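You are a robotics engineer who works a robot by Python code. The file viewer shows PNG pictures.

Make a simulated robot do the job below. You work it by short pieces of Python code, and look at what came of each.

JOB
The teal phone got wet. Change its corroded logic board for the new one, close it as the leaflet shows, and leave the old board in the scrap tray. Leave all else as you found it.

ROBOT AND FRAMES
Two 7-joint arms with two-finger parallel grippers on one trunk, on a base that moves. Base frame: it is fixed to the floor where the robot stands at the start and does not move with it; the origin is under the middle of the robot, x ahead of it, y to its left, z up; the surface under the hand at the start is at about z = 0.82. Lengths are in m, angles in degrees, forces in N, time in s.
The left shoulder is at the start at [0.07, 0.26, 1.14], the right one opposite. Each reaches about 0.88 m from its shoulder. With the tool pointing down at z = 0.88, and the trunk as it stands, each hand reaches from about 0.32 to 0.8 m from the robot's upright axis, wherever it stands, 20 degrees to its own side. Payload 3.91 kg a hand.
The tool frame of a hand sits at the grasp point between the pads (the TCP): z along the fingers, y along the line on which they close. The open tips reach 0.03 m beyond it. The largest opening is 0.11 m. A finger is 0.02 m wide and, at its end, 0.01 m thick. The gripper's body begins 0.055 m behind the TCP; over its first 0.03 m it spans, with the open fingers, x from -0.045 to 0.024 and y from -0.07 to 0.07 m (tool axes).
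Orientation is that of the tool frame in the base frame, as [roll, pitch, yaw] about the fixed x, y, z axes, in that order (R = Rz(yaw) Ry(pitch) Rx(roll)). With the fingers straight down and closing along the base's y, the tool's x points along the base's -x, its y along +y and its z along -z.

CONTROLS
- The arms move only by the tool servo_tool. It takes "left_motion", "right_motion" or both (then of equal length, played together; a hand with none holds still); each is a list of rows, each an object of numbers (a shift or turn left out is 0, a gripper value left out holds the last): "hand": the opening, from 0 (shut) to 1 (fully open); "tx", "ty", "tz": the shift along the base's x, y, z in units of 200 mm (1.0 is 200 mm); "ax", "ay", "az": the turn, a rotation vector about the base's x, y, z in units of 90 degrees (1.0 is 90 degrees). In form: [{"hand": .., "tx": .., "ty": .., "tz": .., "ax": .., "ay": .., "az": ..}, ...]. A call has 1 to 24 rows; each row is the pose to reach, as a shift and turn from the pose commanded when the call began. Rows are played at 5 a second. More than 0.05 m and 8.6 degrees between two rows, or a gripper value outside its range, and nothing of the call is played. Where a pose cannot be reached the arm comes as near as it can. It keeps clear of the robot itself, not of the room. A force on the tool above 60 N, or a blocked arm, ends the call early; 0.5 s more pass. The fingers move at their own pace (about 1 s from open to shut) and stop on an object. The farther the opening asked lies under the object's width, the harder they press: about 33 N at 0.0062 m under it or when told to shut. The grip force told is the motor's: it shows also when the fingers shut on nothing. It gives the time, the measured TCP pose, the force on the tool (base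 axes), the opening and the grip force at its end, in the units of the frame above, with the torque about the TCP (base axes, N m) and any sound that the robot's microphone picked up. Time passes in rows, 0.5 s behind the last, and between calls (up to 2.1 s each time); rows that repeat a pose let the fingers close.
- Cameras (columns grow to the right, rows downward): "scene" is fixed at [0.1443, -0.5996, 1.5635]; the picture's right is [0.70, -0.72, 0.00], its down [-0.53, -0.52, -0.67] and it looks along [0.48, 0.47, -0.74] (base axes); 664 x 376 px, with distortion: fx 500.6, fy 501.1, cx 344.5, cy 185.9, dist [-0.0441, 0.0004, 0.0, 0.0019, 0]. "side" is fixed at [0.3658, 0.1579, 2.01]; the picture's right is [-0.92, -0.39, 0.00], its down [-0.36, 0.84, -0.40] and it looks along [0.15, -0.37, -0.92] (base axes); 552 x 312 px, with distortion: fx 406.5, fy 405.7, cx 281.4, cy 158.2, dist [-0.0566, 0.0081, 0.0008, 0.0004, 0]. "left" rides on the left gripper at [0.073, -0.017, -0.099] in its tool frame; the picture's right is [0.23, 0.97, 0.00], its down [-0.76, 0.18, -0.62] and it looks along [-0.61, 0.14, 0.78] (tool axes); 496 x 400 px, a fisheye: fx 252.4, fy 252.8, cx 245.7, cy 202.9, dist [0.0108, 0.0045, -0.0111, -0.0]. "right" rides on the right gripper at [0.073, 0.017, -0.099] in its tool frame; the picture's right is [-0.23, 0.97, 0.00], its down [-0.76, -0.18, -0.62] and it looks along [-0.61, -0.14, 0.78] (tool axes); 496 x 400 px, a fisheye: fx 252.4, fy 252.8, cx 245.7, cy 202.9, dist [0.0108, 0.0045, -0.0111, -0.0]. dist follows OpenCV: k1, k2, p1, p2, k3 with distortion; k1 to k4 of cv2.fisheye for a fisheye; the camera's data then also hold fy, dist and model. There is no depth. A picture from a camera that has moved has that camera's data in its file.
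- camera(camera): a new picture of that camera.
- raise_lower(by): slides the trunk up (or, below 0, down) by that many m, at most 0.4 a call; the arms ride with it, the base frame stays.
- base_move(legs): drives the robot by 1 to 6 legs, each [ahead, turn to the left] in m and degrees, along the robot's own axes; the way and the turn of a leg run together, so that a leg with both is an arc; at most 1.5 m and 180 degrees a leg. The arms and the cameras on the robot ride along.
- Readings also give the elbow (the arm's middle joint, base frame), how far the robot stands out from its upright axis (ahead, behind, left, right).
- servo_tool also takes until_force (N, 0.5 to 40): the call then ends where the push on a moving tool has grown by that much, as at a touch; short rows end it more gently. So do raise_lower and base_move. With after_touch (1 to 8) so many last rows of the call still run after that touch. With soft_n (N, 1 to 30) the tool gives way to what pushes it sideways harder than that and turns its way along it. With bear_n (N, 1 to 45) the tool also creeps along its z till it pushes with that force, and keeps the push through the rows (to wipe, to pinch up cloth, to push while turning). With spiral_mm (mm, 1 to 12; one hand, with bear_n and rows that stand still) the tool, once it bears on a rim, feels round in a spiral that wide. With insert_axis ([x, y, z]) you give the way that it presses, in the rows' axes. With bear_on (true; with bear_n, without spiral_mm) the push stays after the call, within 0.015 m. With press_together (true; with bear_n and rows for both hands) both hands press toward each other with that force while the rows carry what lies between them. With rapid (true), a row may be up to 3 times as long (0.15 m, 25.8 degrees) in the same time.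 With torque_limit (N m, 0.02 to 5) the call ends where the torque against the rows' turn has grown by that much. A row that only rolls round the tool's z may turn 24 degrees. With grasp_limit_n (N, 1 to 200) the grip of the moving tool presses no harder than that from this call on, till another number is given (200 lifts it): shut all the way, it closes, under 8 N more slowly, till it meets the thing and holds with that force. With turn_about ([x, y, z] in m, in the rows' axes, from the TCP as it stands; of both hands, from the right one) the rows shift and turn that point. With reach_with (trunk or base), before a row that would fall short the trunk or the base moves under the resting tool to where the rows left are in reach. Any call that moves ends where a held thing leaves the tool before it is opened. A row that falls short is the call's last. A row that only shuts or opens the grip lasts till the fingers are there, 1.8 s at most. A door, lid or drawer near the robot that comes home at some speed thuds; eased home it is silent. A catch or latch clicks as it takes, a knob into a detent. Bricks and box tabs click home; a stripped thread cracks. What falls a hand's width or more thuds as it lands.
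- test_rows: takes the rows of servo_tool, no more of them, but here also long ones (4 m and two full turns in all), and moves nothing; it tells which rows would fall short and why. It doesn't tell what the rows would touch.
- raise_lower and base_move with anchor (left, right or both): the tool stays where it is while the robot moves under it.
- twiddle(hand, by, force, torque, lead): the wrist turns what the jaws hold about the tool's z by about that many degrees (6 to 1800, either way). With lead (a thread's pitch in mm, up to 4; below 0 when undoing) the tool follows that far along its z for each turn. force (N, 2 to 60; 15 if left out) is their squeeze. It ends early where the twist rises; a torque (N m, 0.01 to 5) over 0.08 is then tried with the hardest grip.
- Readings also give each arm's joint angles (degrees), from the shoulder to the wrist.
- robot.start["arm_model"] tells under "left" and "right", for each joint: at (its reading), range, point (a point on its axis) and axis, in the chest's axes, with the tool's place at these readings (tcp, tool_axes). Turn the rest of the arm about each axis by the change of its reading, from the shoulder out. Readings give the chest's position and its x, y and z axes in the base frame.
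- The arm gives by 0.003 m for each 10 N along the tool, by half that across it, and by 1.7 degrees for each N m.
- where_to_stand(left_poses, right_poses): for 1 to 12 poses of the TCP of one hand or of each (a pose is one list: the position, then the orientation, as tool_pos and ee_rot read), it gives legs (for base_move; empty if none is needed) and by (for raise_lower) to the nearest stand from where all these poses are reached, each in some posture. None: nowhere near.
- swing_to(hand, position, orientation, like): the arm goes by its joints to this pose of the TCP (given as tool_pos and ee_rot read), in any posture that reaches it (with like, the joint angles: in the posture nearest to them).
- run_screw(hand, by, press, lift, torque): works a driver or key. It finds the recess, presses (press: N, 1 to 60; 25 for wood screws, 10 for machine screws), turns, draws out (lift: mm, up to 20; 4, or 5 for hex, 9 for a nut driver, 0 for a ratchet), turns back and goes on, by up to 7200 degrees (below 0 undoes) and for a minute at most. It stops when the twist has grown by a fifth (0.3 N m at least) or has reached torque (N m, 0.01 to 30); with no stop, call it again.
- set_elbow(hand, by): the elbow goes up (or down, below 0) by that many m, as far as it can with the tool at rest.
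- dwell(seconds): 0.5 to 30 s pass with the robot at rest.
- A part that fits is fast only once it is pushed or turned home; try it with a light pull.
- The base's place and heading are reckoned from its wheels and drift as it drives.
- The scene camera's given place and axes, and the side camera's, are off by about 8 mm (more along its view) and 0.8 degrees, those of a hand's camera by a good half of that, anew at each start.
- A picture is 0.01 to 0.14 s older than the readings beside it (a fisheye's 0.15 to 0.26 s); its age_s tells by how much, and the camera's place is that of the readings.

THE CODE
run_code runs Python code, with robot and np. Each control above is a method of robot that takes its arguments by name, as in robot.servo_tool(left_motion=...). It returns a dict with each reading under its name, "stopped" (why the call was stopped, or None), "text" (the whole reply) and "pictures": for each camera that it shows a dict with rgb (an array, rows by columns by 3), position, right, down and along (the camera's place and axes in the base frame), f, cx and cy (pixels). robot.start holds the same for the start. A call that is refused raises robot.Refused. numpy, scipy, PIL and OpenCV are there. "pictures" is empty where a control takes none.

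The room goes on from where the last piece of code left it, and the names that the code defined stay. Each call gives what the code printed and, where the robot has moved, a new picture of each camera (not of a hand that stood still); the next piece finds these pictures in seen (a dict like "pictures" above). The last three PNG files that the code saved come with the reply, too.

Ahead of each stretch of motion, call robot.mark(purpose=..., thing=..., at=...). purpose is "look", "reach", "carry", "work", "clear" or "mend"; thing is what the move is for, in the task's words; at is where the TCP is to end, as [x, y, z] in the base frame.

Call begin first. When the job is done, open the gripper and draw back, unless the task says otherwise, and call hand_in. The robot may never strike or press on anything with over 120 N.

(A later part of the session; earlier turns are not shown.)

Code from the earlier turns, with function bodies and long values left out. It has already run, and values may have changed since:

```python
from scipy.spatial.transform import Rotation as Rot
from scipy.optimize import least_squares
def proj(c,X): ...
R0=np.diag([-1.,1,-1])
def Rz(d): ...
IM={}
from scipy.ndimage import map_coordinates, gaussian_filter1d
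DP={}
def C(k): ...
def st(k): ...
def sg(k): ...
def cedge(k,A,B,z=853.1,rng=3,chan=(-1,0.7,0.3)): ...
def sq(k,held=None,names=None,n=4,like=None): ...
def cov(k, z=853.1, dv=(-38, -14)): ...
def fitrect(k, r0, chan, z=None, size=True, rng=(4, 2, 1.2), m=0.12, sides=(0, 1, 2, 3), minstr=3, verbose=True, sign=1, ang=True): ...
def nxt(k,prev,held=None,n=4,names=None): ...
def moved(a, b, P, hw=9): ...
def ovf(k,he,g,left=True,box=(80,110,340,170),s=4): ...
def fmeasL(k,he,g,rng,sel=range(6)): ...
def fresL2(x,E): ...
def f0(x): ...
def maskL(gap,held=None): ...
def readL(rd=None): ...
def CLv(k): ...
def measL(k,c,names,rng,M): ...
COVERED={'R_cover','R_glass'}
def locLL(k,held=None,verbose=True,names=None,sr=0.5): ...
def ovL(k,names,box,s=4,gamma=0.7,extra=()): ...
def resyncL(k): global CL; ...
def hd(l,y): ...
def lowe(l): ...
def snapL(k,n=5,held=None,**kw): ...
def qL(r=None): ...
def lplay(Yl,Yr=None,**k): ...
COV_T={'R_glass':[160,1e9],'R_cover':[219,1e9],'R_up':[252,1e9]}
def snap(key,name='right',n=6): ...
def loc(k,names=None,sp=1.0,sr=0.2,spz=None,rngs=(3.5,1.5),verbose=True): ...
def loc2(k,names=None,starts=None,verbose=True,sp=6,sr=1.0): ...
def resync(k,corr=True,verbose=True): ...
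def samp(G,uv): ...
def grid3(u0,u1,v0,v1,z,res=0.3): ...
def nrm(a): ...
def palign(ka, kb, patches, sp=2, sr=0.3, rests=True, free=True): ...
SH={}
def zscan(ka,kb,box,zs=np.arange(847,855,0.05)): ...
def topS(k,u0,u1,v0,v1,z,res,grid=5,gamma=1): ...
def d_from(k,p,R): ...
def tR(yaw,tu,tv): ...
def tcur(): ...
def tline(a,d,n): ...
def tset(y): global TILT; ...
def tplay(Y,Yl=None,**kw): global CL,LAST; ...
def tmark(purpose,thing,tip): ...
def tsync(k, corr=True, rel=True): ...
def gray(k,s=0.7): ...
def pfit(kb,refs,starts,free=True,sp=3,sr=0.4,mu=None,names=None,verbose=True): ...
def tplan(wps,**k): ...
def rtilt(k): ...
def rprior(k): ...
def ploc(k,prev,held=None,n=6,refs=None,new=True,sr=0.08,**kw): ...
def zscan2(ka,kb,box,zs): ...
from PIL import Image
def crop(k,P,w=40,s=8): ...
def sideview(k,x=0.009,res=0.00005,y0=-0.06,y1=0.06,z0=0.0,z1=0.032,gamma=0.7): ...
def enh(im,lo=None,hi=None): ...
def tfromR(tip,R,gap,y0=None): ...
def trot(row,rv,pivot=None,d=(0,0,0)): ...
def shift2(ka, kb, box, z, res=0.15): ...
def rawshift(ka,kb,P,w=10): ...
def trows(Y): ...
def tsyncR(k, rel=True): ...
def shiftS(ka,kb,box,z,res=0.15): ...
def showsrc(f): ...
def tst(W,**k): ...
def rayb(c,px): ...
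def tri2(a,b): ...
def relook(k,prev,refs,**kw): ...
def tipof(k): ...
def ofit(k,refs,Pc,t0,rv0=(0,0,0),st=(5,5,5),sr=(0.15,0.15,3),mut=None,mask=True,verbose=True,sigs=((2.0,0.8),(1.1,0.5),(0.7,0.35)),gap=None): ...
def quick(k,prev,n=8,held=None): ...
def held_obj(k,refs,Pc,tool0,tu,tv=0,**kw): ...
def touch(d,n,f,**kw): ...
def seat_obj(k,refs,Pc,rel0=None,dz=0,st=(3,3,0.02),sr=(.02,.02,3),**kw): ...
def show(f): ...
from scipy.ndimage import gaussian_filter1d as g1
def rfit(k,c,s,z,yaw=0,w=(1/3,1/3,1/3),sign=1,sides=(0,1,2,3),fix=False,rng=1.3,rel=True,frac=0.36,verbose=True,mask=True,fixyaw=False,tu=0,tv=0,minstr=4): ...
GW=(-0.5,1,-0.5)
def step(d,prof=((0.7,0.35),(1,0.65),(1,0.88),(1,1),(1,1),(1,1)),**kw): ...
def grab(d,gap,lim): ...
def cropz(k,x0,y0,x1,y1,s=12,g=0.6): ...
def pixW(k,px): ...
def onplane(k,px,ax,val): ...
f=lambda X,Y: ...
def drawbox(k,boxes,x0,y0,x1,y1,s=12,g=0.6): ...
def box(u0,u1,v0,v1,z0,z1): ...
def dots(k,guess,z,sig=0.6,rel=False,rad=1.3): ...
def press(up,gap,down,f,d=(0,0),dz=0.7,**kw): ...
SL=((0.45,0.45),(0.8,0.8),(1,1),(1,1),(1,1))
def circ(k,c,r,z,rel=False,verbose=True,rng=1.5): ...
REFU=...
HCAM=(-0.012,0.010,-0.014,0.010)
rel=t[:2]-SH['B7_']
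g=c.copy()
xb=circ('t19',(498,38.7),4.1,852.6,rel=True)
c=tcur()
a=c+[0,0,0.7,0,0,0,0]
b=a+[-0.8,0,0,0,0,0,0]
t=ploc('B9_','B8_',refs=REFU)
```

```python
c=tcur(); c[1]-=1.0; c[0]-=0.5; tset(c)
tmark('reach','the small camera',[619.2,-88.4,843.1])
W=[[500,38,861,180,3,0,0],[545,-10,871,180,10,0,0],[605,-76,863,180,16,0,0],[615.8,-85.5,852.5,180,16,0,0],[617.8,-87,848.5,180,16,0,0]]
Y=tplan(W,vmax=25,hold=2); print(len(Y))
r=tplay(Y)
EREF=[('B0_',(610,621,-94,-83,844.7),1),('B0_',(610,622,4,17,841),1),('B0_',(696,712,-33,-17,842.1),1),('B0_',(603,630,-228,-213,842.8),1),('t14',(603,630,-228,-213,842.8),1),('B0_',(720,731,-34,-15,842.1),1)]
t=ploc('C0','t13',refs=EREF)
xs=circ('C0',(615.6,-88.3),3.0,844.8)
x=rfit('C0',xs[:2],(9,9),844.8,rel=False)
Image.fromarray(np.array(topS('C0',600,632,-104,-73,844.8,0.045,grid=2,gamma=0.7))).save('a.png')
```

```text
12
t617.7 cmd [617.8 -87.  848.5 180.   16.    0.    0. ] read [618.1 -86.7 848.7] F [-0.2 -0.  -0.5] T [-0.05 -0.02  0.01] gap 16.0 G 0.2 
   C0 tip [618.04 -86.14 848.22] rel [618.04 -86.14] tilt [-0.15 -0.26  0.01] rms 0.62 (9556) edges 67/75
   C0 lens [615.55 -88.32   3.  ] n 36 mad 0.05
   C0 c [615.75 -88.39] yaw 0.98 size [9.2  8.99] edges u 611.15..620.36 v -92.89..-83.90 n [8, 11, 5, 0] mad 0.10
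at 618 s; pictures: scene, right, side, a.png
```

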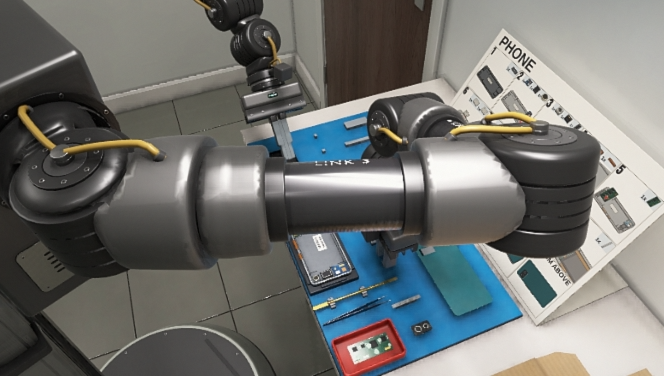

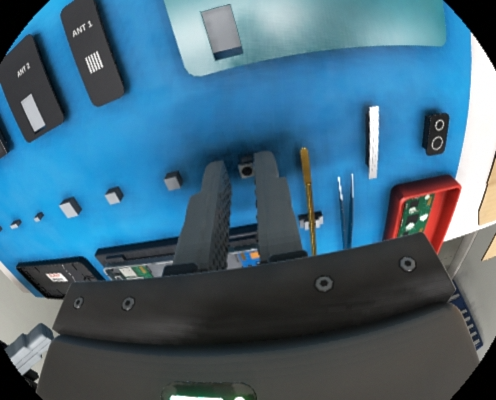

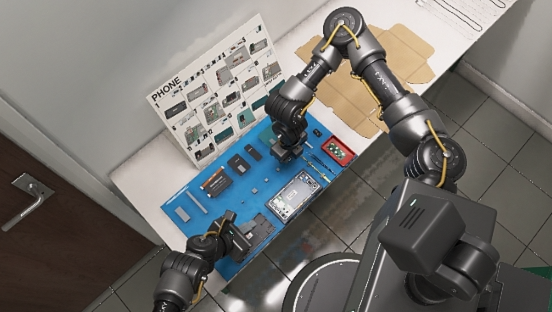

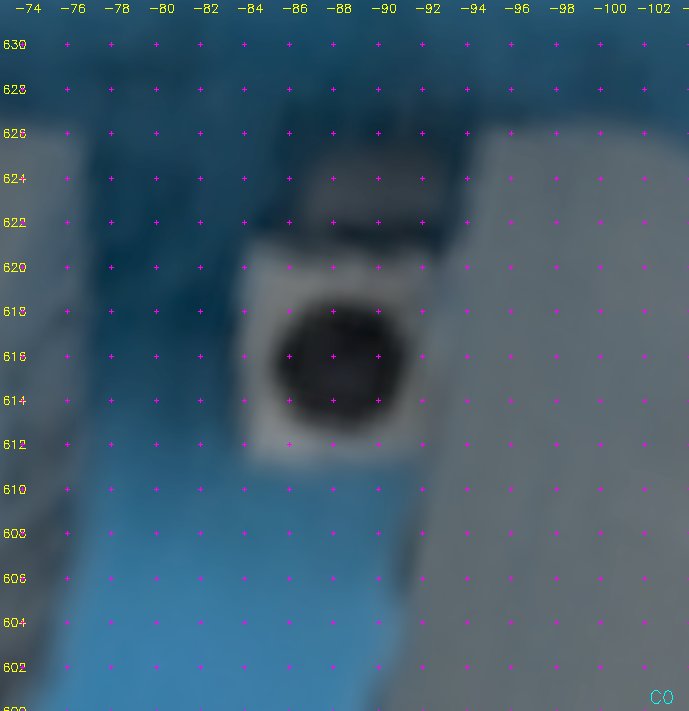

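```python
r=step([1.1,-2.2,-4.9],prof=((0.6,0.4),(0.9,0.75),(1,1),(1,1),(1,1)))
FREF=[('C0',(610,622,4,17,841),1),('C0',(610,622,-45,-33,841),1),('C0',(696,712,-33,-17,842.1),1),('C0',(603,630,-228,-213,842.8),1),('C0',(720,731,-34,-15,842.1),1),('C0',(680,715,-108,-86,842),1)]
t=ploc('C1','C0',refs=FREF)
if 842.7<t[2]<843.55 and -89.2<t[1]<-87.4:
    g=tcur(); g[4]=7.8
    r=tplay(np.array([g]),grasp_limit_n=4)
    t=ploc('C2','C1',refs=FREF)
    xs=circ('C2',(615.55,t[1]-0.2),3,844.8); print(xs[:2]-t[:2],844.8-t[2])
    Image.fromarray(np.array(topS('C2',600,632,-104,-73,844.8,0.045,grid=2,gamma=0.7))).save('a.png')
```

```text
t618.8 cmd [618.9 -89.2 843.6 180.   16.    0.    0. ] read [619.5 -89.1 842.7] F [-0.3 -0.1  0.1] T [ 0.02 -0.01 -0.01] gap 16.0 G 0.1 
   C1 tip [618.77 -88.69 842.66] rel [618.77 -88.69] tilt [-0.17 -0.36  0.08] rms 0.14 (11255) edges 65/74
at 619 s; pictures: scene, right, side
```

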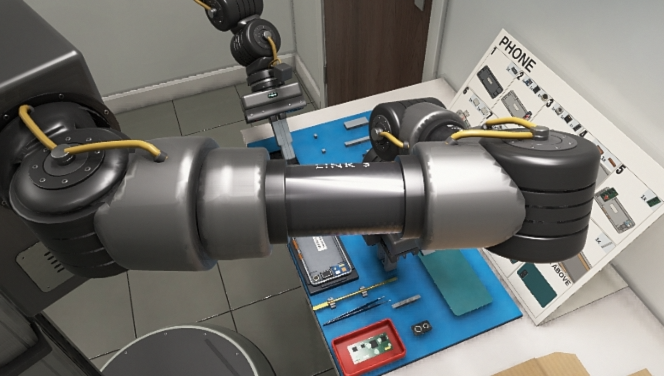

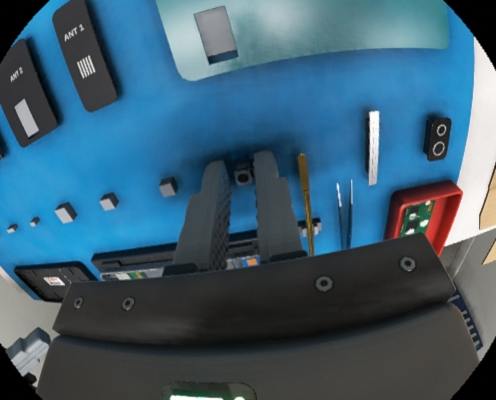

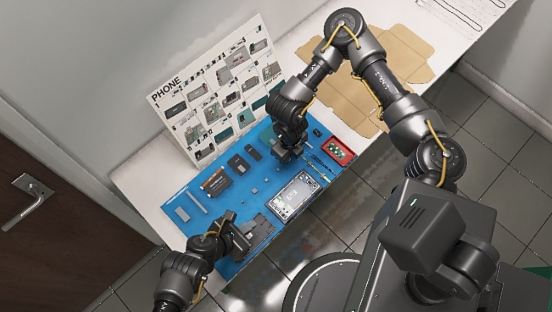

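```python
xs=circ('C1',(615.55,-88.3),3,844.8)
if abs(xs[1]+88.32)<0.3:
    r=grab([0.2,0.0,0.6],7.8,4)
    t=ploc('C2','C1',refs=FREF)
    xs=circ('C2',(615.55,t[1]-0.2),3,844.8); print(xs[:2]-t[:2],844.8-t[2])
    Image.fromarray(np.array(topS('C2',600,632,-104,-73,844.8,0.045,grid=2,gamma=0.7))).save('a.png')
```

```text
C1 lens [615.57 -88.3    3.06] n 36 mad 0.05
t620.2 cmd [619.1 -89.2 844.2 180.    7.8   0.    0. ] read [619.3 -87.8 843.2] F [ 0.1 -0.2 -0.1] T [-0.01  0.02 -0.04] gap 7.8 G 21.3 
   C2 tip [619.26 -88.98 842.61] rel [619.26 -88.98] tilt [-0.35 -0.8   0.01] rms 0.14 (11359) edges 68/75
   C2 lens [615.43 -88.31   2.58] n 36 mad 0.24
[-3.83100808  0.67275721] 2.188143664994982
at 620 s; pictures: scene, right, side, a.png
```

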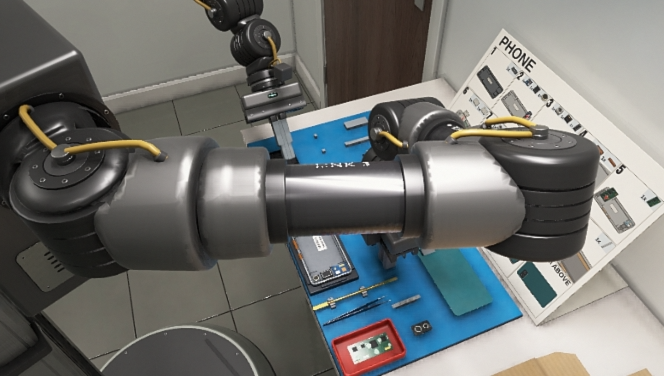

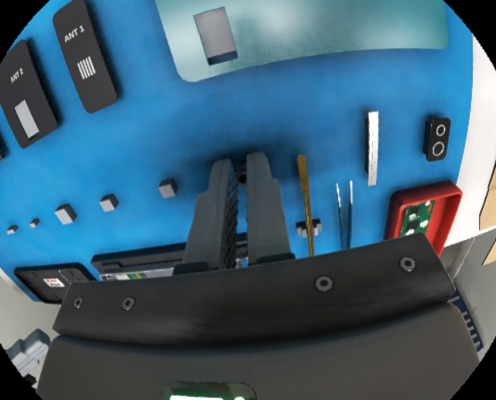

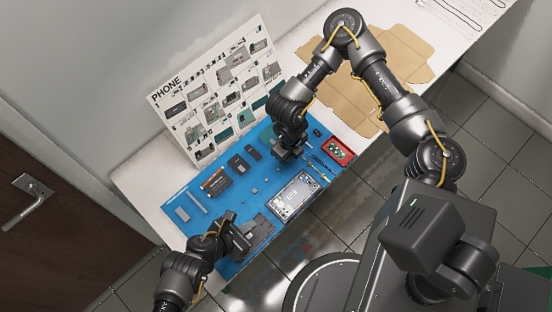

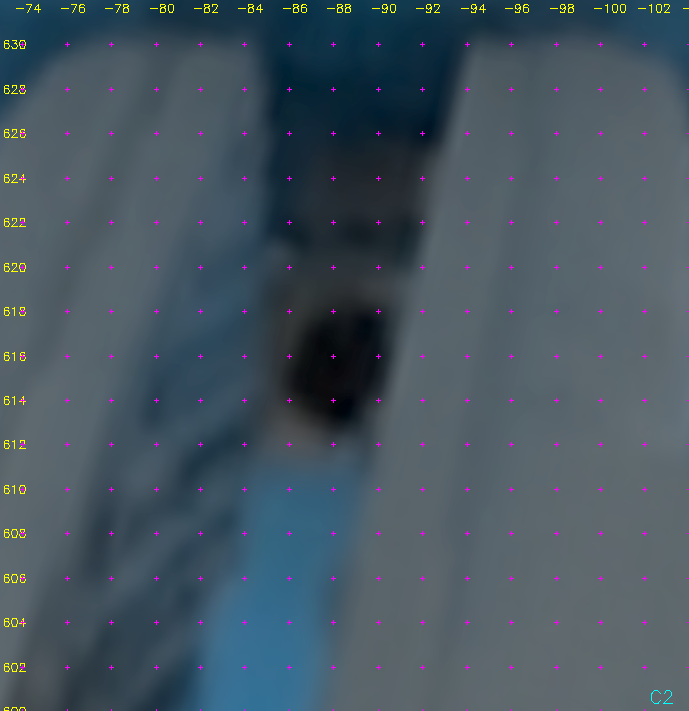

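```python
t=ploc('C3','C2',refs=FREF,n=10)
def circ2(k,c,r,z,rel=False,a0=-20,a1=200):
    "as circ, but with a fixed radius and only the arc that the near finger does not hide"
    cam=C(k); G=IM[k]['rgb'].astype(float).mean(2); sh=SH.get(k,np.zeros(2)) if rel else np.zeros(2); x=np.array(c,float)
    for rg in (1.2,0.7):
        pts=[]
        for a in np.radians(np.arange(a0,a1+1,8)):
            n=np.array([np.cos(a),np.sin(a)]); d=np.arange(-rg-.5,rg+.5,.05); uv=proj(cam,np.c_[x+sh+n*(r+d)[:,None],np.full(len(d),z)]/1000)
            g=g1(map_coordinates(G,[uv[:,1],uv[:,0]],order=3,prefilter=False),3,order=1)/.05; g[:10]=0; g[-10:]=0; i=g.argmax()
            if g[i]<2 or i<=10 or i>=len(g)-11: continue
            lo,hi=max(i-8,0),i+9; w=np.clip(g[lo:hi]-.6*g[i],0,None); pts.append(x+n*(r+(d[lo:hi]*w).sum()/w.sum()))
        pts=np.array(pts); s=least_squares(lambda y:(np.linalg.norm(pts-y,axis=1)-r)/.1,x,loss='soft_l1'); x=s.x
    print('  ',k,'lens',x.round(2),'n',len(pts),'mad %.2f'%(np.median(np.abs(s.fun))*.1)); return x
xs=circ2('C3',(615.55,t[1]-0.2),3.02,844.8); print(xs-t[:2],844.8-t[2])
Image.fromarray(np.array(topS('C3',600,632,-104,-73,844.8,0.045,grid=2,gamma=0.6))).save('a.png')
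```

```text
C3 tip [619.26 -88.98 842.61] rel [619.26 -88.98] tilt [-0.35 -0.8   0.01] rms 0.14 (11359) edges 68/75
   C3 lens [615.32 -88.98] n 27 mad 0.10
[-3.94528668 -0.00643651] 2.1904376242753187
at 620 s; pictures: a.png
```

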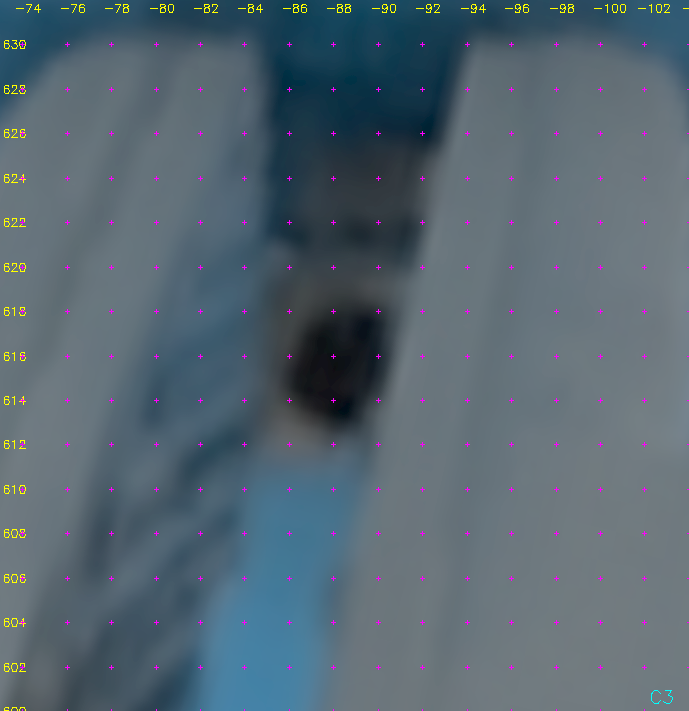

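```python
COV_T['s1'][1]=620.6; COVERED.discard('s1')
tmark('carry','the small camera to its seat on the new board',[515.35,38,850.5])
c=tcur()
Y0=np.array([c+[0,0,dz,0,0,0,0] for dz in (2,7)])
W=[[613,-83,860,180,7.8,0,0],[572,-25,870,180,7.8,0,0],[527,26,866,180,7.8,0,0],[518.2,36.3,857,180,7.8,0,0]]
Y=np.vstack([Y0,tplan(W,vmax=24,hold=2,start=Y0[-1])]); print(len(Y))
r=tplay(Y)
REFV=[('B8_',(522,536,-28,0,846.4)),('B8_',(529,553,-84,-66,848.2)),('B8_',(507,523,-82,-69,850.1)),('B8_',(491,501,-82,-71,850.3)),('B8_',(532,542,50,58,849.9)),('B8_',(540,552,17,27,848.3)),('B8_',(538,553,29,45,849.85)),('x3',(515,535,160,200,836),1)]
HCAM2=(-0.012,0.010,-0.012,0.008)
t=ploc('C4','y12',held=HCAM2,refs=REFV); rel=t[:2]-SH['C4']
xs=circ2('C4',rel+[-3.9,0],3.02,t[2]+2.2,rel=True); print(xs-rel)
x=rfit('C4',(545.1,21.1),(9.7,3.6),848.3,w=(1,0,-1),mask=False,fixyaw=True,minstr=2)
Image.fromarray(np.array(topS('C4',490,540,12,60,t[2]+2.2,0.06,grid=2,gamma=0.6))).save('a.png')
```

```text
13
t623.0 cmd [518.2  36.3 857.  180.    7.8   0.    0. ] read [518.4  35.7 856.5] F [ 0.2 -0.3 -0.3] T [-0.    0.03  0.  ] gap 7.8 G 21.4 
   C4 tip [519.24  36.1  857.02] rel [519.08  35.14] tilt [-0.31 -0.35  0.14] rms 0.21 (14940) edges 47/57
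   C4 lens [515.18  35.07] n 24 mad 0.14
[-3.89408772 -0.07768078]
   C4 c [544.67  21.06] yaw 0.00 size [9.17 3.41] edges u 540.08..549.25 v 19.35..22.76 n [5, 10, 5, 10] mad 0.04
at 623 s; pictures: scene, right, side, a.png
```

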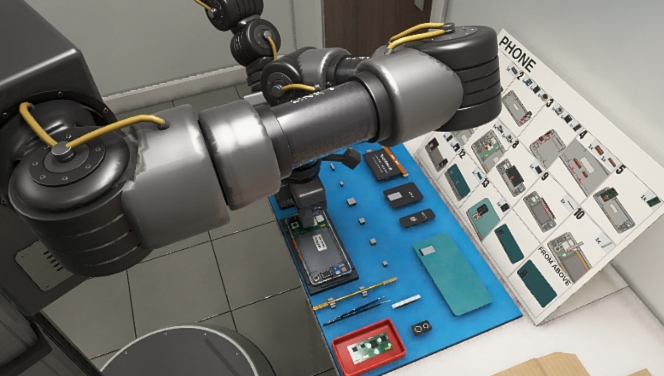

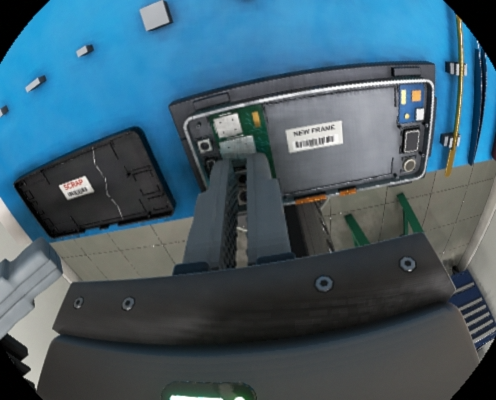

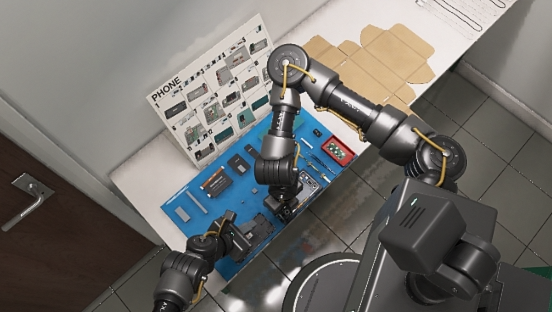

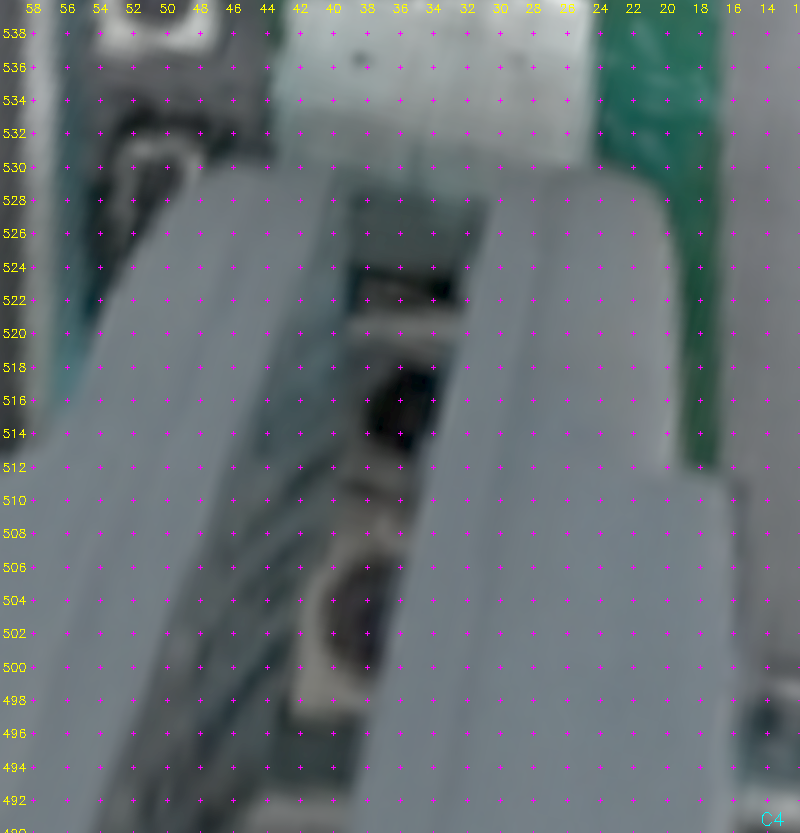

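```python
r=step([-2.5,1.8,-4.2],prof=SL)
t=ploc('C5','C4',held=HCAM2,refs=REFV); rel=t[:2]-SH['C5']
xs=circ2('C5',rel+[-3.9,0],3.02,t[2]+2.2,rel=True); print(xs-rel)
```

```text
t624.1 cmd [515.7  38.1 852.8 180.    7.8   0.    0. ] read [516.2  39.2 853.3] F [ 0.1 -0.1  0.2] T [-0.01 -0.02  0.03] gap 7.8 G 21.8 
   C5 tip [516.7   38.23 853.12] rel [516.57  37.23] tilt [-0.26 -0.32  0.13] rms 0.18 (14940) edges 38/47
   C5 lens [512.66  37.17] n 26 mad 0.15
[-3.90766088 -0.05887835]
at 624 s; pictures: scene, right, side
```

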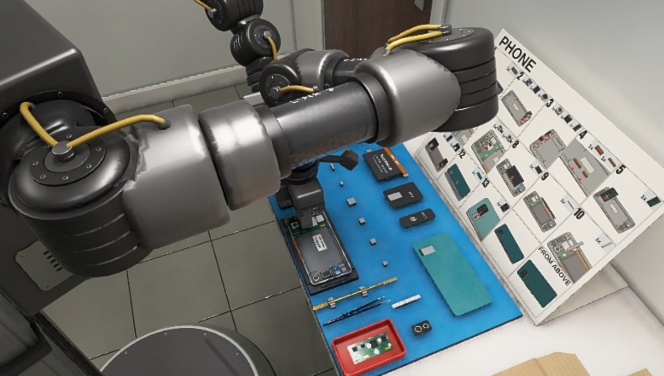

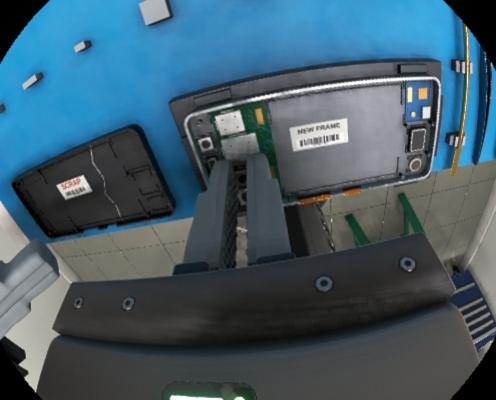

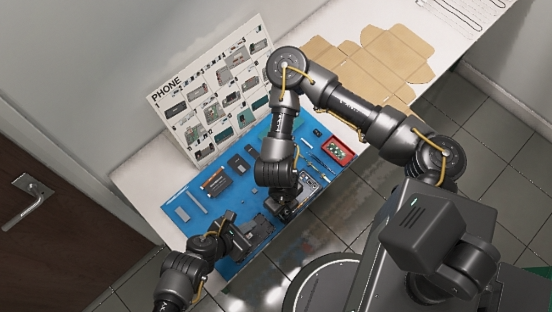

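```python
r=step([-1.25,0.8,-2.2],prof=((0.6,0.4),(1,0.75),(1,1),(1,1),(1,1)))
t=ploc('C6','C5',held=HCAM2,refs=REFV); rel=t[:2]-SH['C6']
xs=circ2('C6',rel+[-3.9,0],3.02,t[2]+2.2,rel=True); print(xs-rel)
x=rfit('C6',(545.1,21.1),(9.7,3.6),848.3,w=(1,0,-1),mask=False,fixyaw=True,minstr=2)
```

```text
t625.2 cmd [514.4  38.9 850.6 180.    7.8   0.    0. ] read [514.7  40.8 849.8] F [ 0.   0.1 -0.4] T [ 0.03 -0.03 -0.01] gap 7.8 G 22.0 
   C6 tip [515.14  39.   850.88] rel [515.07  37.95] tilt [-0.26 -0.32  0.11] rms 0.19 (14940) edges 37/44
   C6 lens [511.19  37.9 ] n 26 mad 0.08
[-3.884716   -0.04343763]
   C6 c [544.75  21.07] yaw -0.00 size [9.2  3.42] edges u 540.15..549.35 v 19.36..22.78 n [5, 11, 5, 11] mad 0.01
at 625 s; pictures: scene, side
```

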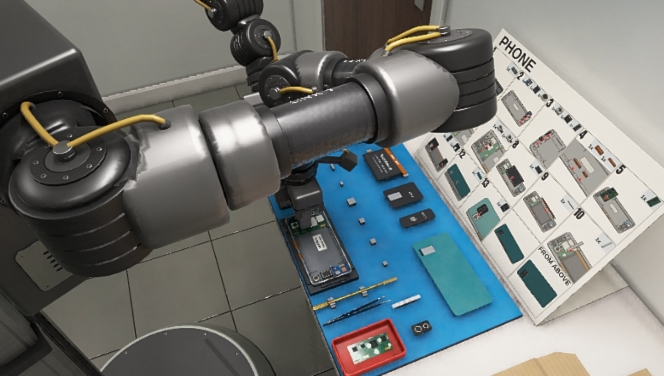

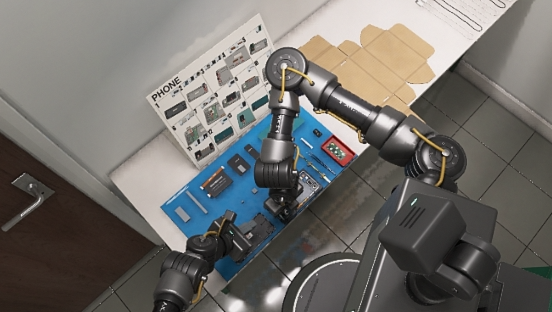

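```python
c=tcur(); g=c.copy(); g[4]=13
r=tplay(np.array([g,g,g+[0,0,1.2,0,0,0,0],g+[0,0,3,0,0,0,0],g+[0,0,3,0,0,0,0],g+[0,0,3,0,0,0,0]]),grasp_limit_n=200)
t=ploc('C7','C6',refs=REFV,n=10)
xs=circ2('C7',(511.3,38),3.02,852.1,rel=True)
xb=circ2('C7',(498.2,38),4.1,852.6,rel=True)
Image.fromarray(np.array(topS('C7',486,526,20,56,852.1,0.045,grid=2,gamma=0.6))).save('a.png')
```

```text
t626.8 cmd [514.4  38.9 853.6 180.   13.    0.    0. ] read [514.1  39.9 852.6] F [ 0.3 -0.   0. ] T [0.   0.   0.02] gap 12.8 G 0.2 
   C7 tip [514.83  39.16 853.48] rel [514.73  38.13] tilt [-0.25 -0.3   0.14] rms 0.19 (14940) edges 35/43
   C7 lens [511.52  37.81] n 28 mad 0.08
   C7 lens [498.09  38.08] n 28 mad 0.06
at 627 s; pictures: scene, right, side, a.png
```

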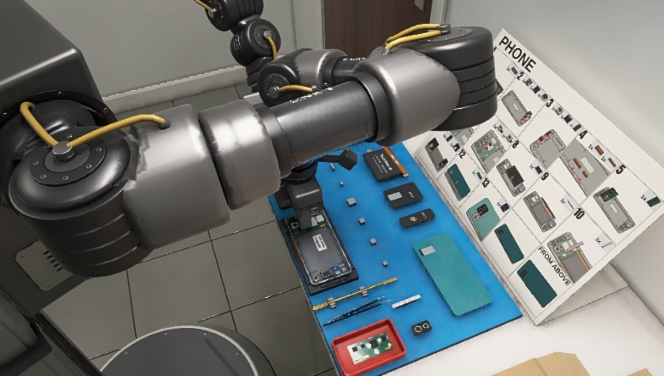

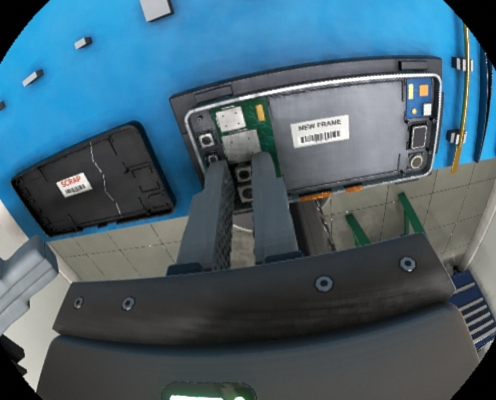

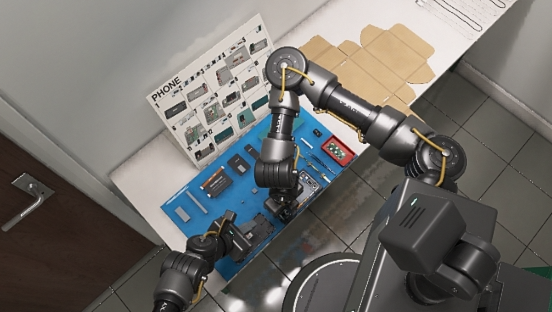

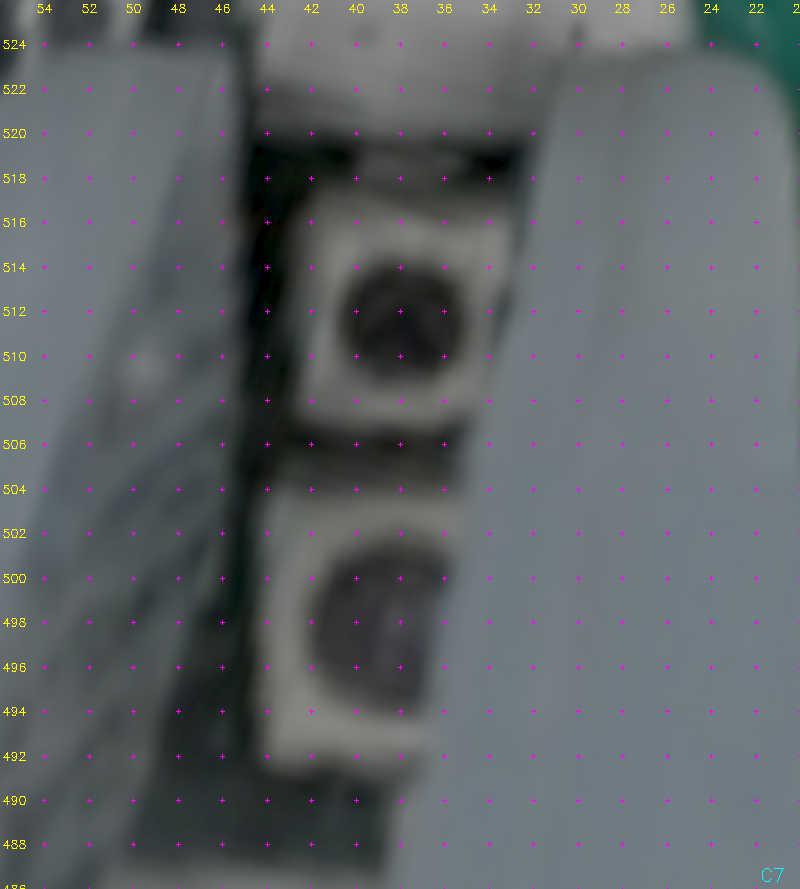

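```python
tmark('work','press the small camera home',[515.5,38,852.1])
c=tcur(); a=c+[0.4,0,0.5,0,0,0,0]; b=a+[0.4,0,0,0,0,0,0]; b[4]=0
r=tplay(np.array([a,b,b])); r=touch([0,0,-0.7],8,5)
t=ploc('C8','C7',refs=REFV); tsync('C8',corr=False,rel=False)
```

```text
t627.7 cmd [515.2  38.9 854.1 180.    0.    0.    0. ] read [515.3  40.6 853.1] F [0.5 0.1 0.2] T [ 0.04 -0.02 -0.02] gap 0.0 G 25.8 
t629.5 cmd [515.2  38.9 848.5 180.    0.    0.    0. ] read [515.2  39.9 852.3] F [ 0.2 -0.4  0.3] T [ 0.    0.02 -0.01] gap 0.0 G 25.6 HEARD snap
   > stopped in row 6 (right hand): the force on the tool changed by as much as was asked; the commanded pose now lies on the row's line, as far along as the tool got
STOPPED
   cmd now [515.25  38.9  850.39 180.     0.     0.     0.  ]
   C8 tip [515.86  39.13 852.71] rel [515.79  38.18] tilt [-0.26 -0.24  0.11] rms 0.18 (14940) edges 37/45
   sync [0.61 0.23 2.32] corr [0. 0.]
at 629 s; pictures: scene, right, side
```

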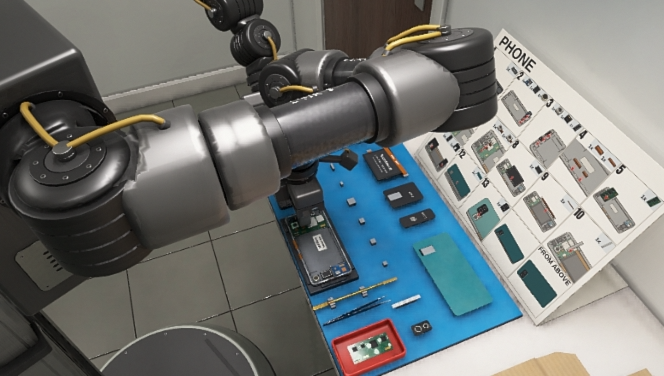

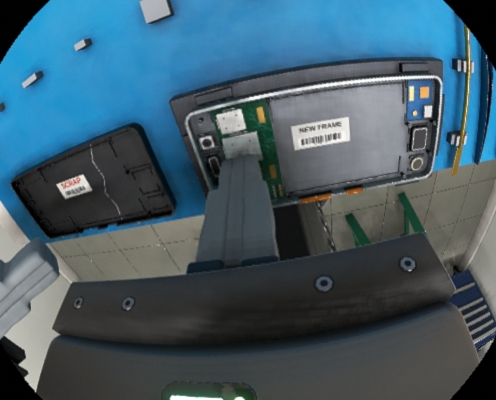

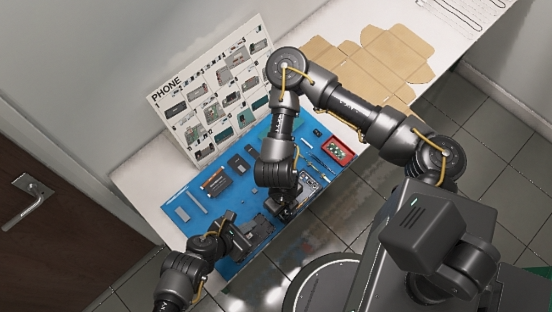

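```python
for k in ['t0','t19','t21','u0','u1','u5','u10','u11','u15','u16','u17','v0','v1','v2','v3','v7b','v18','v19','v20','v21','v22','v23']:
    if k in DP: print(k,tipof(k)[0].round(1),SH.get(k,np.zeros(2)).round(1),IM[k]['read']['right_finger_gap'],round(IM[k]['cmd'][1],1),np.round(Rot.from_matrix(IM[k]['Rb']@(Rz(IM[k]['cmd'][1])@R0).T).as_rotvec(degrees=True),1))
a=np.array(topS('t19',484,558,-80,32,850.1,0.12,grid=5,gamma=0.7)); b=np.array(topS('v0',484,558,-80,32,850.1,0.12,grid=5,gamma=0.7))
Image.fromarray(np.hstack([a,b])).save('a.png')
Image.fromarray(np.array(topS('y5',676,752,68,182,845.3,0.1,grid=5,gamma=0.7))).save('b.png')
```

```text
t0 [498.2  39.  856.6] [0.6 0.3] 0.0198 180.0 [0. 0. 0.]
t19 [499.1  38.8 853.5] [0.5 0.2] 0.0216 180.0 [0. 0. 0.]
t21 [499.1  38.5 862.7] [0.3 0.3] 0.0116 180.0 [0. 0. 0.]
u0 [509.2  21.4 855. ] [-0.3  0.2] 0.0098 180.0 [-5.5  0.   0. ]
u1 [505.4  22.9 850. ] [-0.1  0.3] 0.0098 180.0 [-5.5  0.   0. ]
u5 [506.1  18.2 850.6] [-0.  -0.4] 0.0044 183.8 [-0.8  0.  -0. ]
u10 [497.9  14.1 850.6] [-0.3 -0.2] 0.0077 181.5 [-4.5 -0.  -0. ]
u11 [534.3  25.1 853.7] [-0.  -0.6] 0.0696 90.0 [0. 0. 0.]
u15 [528.1  18.2 850.6] [-0.5  0.2] 0.0095 179.6 [ 1.3  0.  -0. ]
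u16 [528.9  18.9 850.5] [-0.5  0.2] 0.0054 179.6 [ 0.1 -0.  -0. ]
u17 [529.1  18.5 858.7] [-0.5  0.2] 0.0054 179.6 [ 0.1 -0.  -0. ]
v0 [529.5 -51.7 854.3] [0.  0.7] 0.0 190.0 [0. 0. 0.]
v1 [530.1 -52.4 851.3] [-0.4  0.3] 0.0 190.0 [0. 0. 0.]
v2 [530.2 -52.2 851. ] [-0.5  0.3] 0.0 190.0 [0. 0. 0.]
v3 [528.5 -52.  850.4] [-0.4  0.3] 0.0 190.0 [0. 0. 0.]
v7b [536.4 -25.8 855.3] [0.2 0.5] 0.081 180.0 [  0. -18.   0.]
v18 [537.6 -24.4 850.5] [ 0.2 -0.4] 0.077 180.4 [ -0.6 -16.3   0. ]
v19 [537.7 -24.1 853.2] [ 0.2 -0.1] 0.077 180.7 [ -2.7 -16.3  -0. ]
v20 [538.  -24.8 864.3] [ 0.1 -0.3] 0.077 180.3 [  0.3 -16.6  -0. ]
v21 [728.4 124.1 849.9] [0. 0.] 0.077 180.3 [  0.3 -16.6  -0. ]
v22 [729.5 124.7 846.2] [0. 0.] 0.077 180.3 [  0.3 -16.3  -0. ]
v23 [729.5 124.7 846.2] [0. 0.] 0.0829 180.3 [  0.3 -16.3  -0. ]
at 629 s; pictures: a.png, b.png
```

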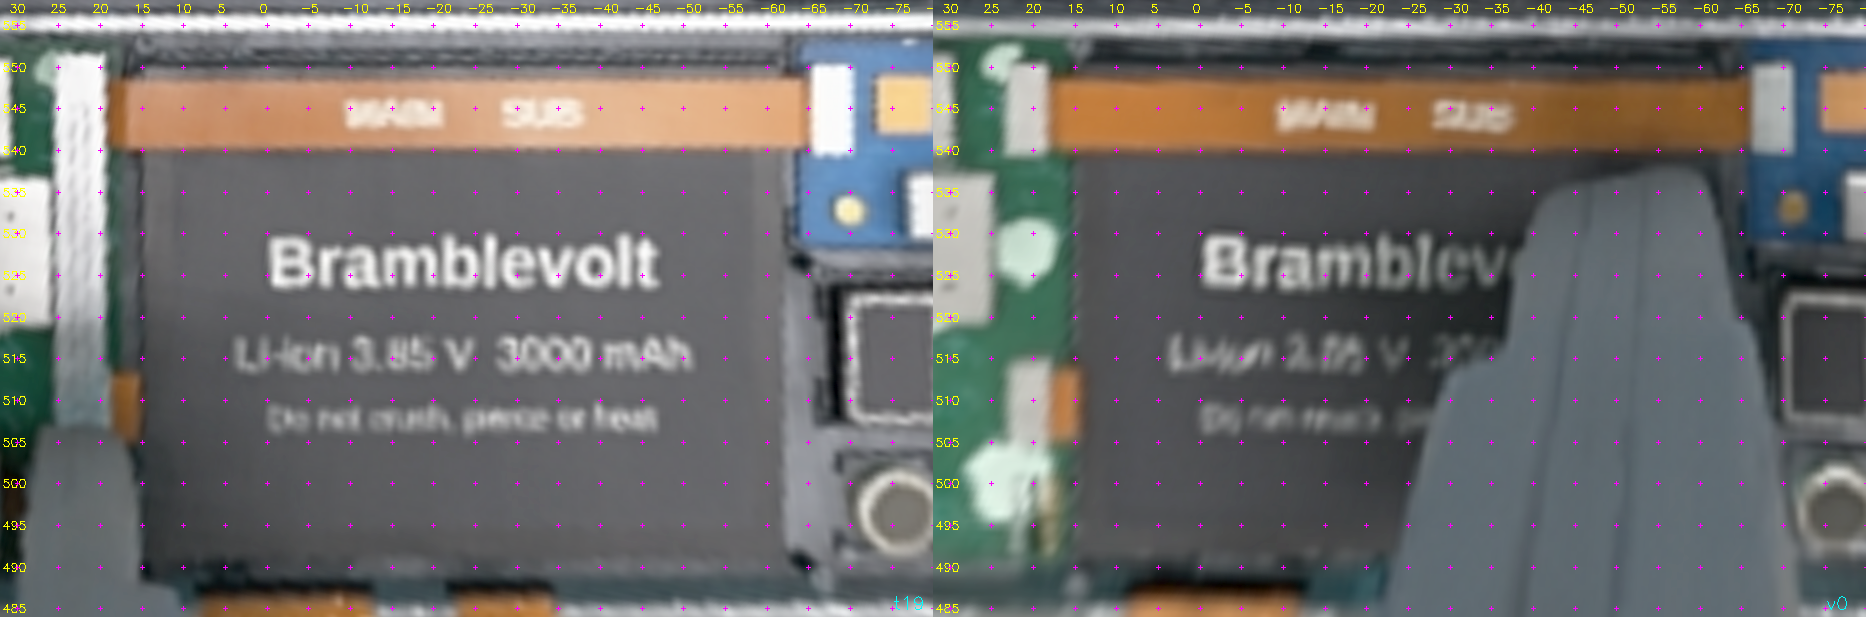

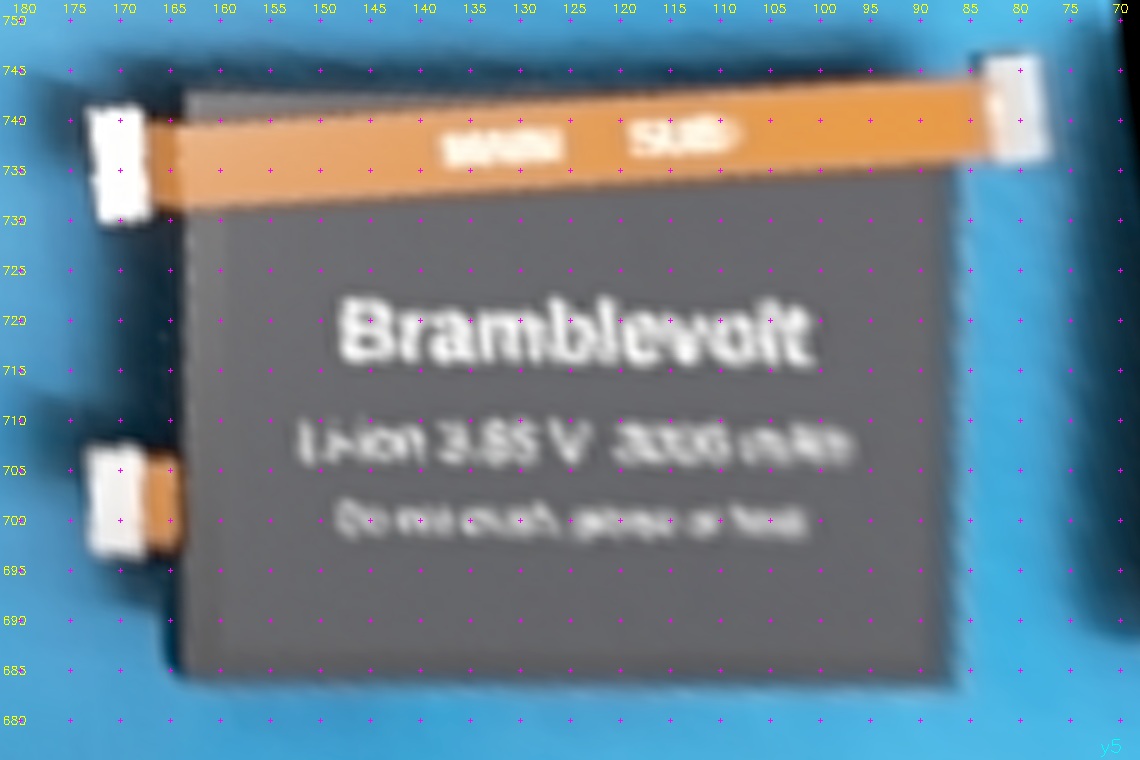

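```python
BTC=(520.6,-23.75,850.05)
BAT=[('t19',(521,532,-24,3,850.05)),('t19',(521,532,-50,-24,850.05)),('t19',(504,519,-24,7,850.05)),('t19',(504,519,-54,-24,850.05))]
FXC=(544.45,-23.7,850.65)
FLX=[('t19',(541.2,547.7,-42,-5,850.65))]
def bf(k,c0,z,yawf=0,rel=False,flex0=None,verbose=True,tilt=(0,0),zfree=0.02):
    "battery pose and the flex's pose on it; c0 guess of the battery's centre (W), z its top"
    xb=ofit(k,BAT,BTC,np.r_[c0,z],rv0=(tilt[0],tilt[1],0),st=(4,4,zfree),sr=(.02,.02,3),verbose=False)
    Rb=Rot.from_rotvec(np.radians(xb[3:])); p0=xb[:3]+Rb.apply(np.array(FXC)-BTC+np.r_[flex0 if flex0 is not None else (0,0),0])
    e=rfit(k,p0[:2],(8.3,90),p0[2],yaw=xb[5]+yawf,w=(1,0,-1),sides=(0,2),rel=False,rng=2,verbose=False,frac=0.4,tu=tilt[0],tv=tilt[1])
    xf=ofit(k,FLX,FXC,np.r_[e[0],p0[1],p0[2]],rv0=(tilt[0],tilt[1],e[2]),st=(3,4,.02),sr=(.02,.02,.02),verbose=False)
    a=np.radians(e[2]); ue=e[0]-np.tan(a)*(xf[1]-e[1])
    d=Rb.inv().apply(np.r_[ue,xf[1],p0[2]]-xb[:3])-(np.array(FXC)-BTC)
    sh=SH.get(k,np.zeros(2)) if rel else np.zeros(2)
    if verbose: print('  ',k,'battery',(xb[:2]-sh).round(2),'z %.2f yaw %.2f'%(xb[2],xb[5]),'| flex',(np.array([ue,xf[1]])-sh).round(2),'(text u %.2f) yaw %.2f w %.2f'%(xf[0]-sh[0],e[2],e[3]),'| on battery du %.2f dv %.2f dyaw %.2f'%(d[0],d[1],e[2]-xb[5]))
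    return xb,np.r_[ue,xf[1],e[2]],np.r_[d[:2],e[2]-xb[5]]
for k in ['t19','t0','t21','u0','u17','v0','v7b']:
    bf(k,np.array(BTC[:2])+SH.get(k,np.zeros(2)),850.05,rel=True)
for k in ['y5','y6','v23']:
    bf(k,(712.9,125),845.3,yawf=3.3,flex0=(1.3,0))
```

```text
t19 battery [520.6  -23.75] z 850.05 yaw 0.00 | flex [544.49 -23.7 ] (text u 544.46) yaw 0.12 w 8.15 | on battery du 0.04 dv -0.00 dyaw 0.12
   t0 battery [520.59 -23.74] z 850.05 yaw -0.01 | flex [544.47 -23.68] (text u 544.46) yaw 0.05 w 8.16 | on battery du 0.02 dv 0.01 dyaw 0.06
   t21 battery [520.6  -23.75] z 850.05 yaw -0.08 | flex [544.45 -23.71] (text u 544.44) yaw 0.03 w 8.16 | on battery du -0.01 dv 0.02 dyaw 0.12
   u0 battery [520.61 -23.75] z 850.05 yaw -0.09 | flex [544.53 -23.81] (text u 544.49) yaw 0.01 w 8.18 | on battery du 0.06 dv -0.07 dyaw 0.10
   u17 battery [520.63 -23.77] z 850.05 yaw -0.13 | flex [544.64 -23.77] (text u 544.50) yaw -0.14 w 8.17 | on battery du 0.16 dv 0.00 dyaw -0.01
   v0 battery [520.61 -23.75] z 850.05 yaw -0.25 | flex [544.47 -23.57] (text u 544.35) yaw -0.10 w 8.16 | on battery du 0.01 dv 0.23 dyaw 0.15
   v7b battery [520.85 -23.95] z 850.05 yaw -0.17 | flex [546.1  -23.69] (text u 545.99) yaw 3.61 w 8.18 | on battery du 1.40 dv 0.28 dyaw 3.78
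   y5 battery [712.8  124.41] z 845.30 yaw -0.54 | flex [738.06 123.91] (text u 737.90) yaw 3.56 w 8.39 | on battery du 1.42 dv -0.31 dyaw 4.11
   y6 battery [712.72 123.65] z 845.32 yaw -0.43 | flex [738.19 123.27] (text u 738.02) yaw 3.59 w 8.40 | on battery du 1.63 dv -0.24 dyaw 4.02
   v23 battery [712.35 124.66] z 845.32 yaw -0.47 | flex [737.62 124.18] (text u 737.53) yaw 3.59 w 8.32 | on battery du 1.43 dv -0.32 dyaw 4.05
at 629 s; pictures: none, as the robot has not moved
```

```python
tmark('reach','the flex cable lying on the battery',[738,124.1,842.4])
W=[[517,39,861,180,6,0,0],[570,50,874,180.7,35,0,0],[690,100,872,182.8,90,0,0],[731,120,858,183.5,103,0,0],[736,123,850.5,183.6,103,0,0]]
Y=tplan(W,vmax=30,hold=2); print(len(Y),robot.test_rows(right_motion=trows(Y))['text'][:200])
r=tplay(Y)
GREF=[('v23',(684,744,250,280,834),1)]
snap('D0',n=8); mu=np.r_[0,0,0,rprior('D0')]
GREF=[('y5',(504+192.2,532+192.2,96,152,845.3),1),('z0',(690,715,20,52,842.1),1),('t23',(722,732,18,36,842.1),1),('t23',(696,712,-33,-17,842.1),1)]
t=pfit('D0',GREF,[mu,mu+[-1,0,-1,0,0,0]],sr=0.08,mu=mu)
o=bf('D0',(712.7,124.4),845.3,yawf=4,flex0=(1.4,-0.3))
o=bf('D0',(712.7,124.4),845.3,yawf=4,flex0=(1.4,-0.3),zfree=3)
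Image.fromarray(IM['D0']['rgb']).resize((1240,1000),Image.LANCZOS).save('a.png')
```

```text
13 every row is in reach
t632.2 cmd [736.  123.  850.5 183.6 103.    0.    0. ] read [734.2 122.6 849.9] F [ 0.  -0.1 -0.3] T [0.01 0.02 0.03] gap 103.5 G 0.0 
   D0 tip [732.88 122.22 850.01] rel [732.88 122.22] tilt [ 0.05 -0.64  0.18] rms 0.55 (11668) edges 12/22
   D0 battery [712.79 124.53] z 845.31 yaw -0.31 | flex [738.14 124.03] (text u 737.82) yaw 3.75 w 8.34 | on battery du 1.50 dv -0.42 dyaw 4.06
   D0 battery [713.21 124.46] z 845.88 yaw -0.32 | flex [738.43 123.95] (text u 738.12) yaw 3.75 w 8.30 | on battery du 1.38 dv -0.43 dyaw 4.06
at 632 s; pictures: scene, right, side, a.png
```

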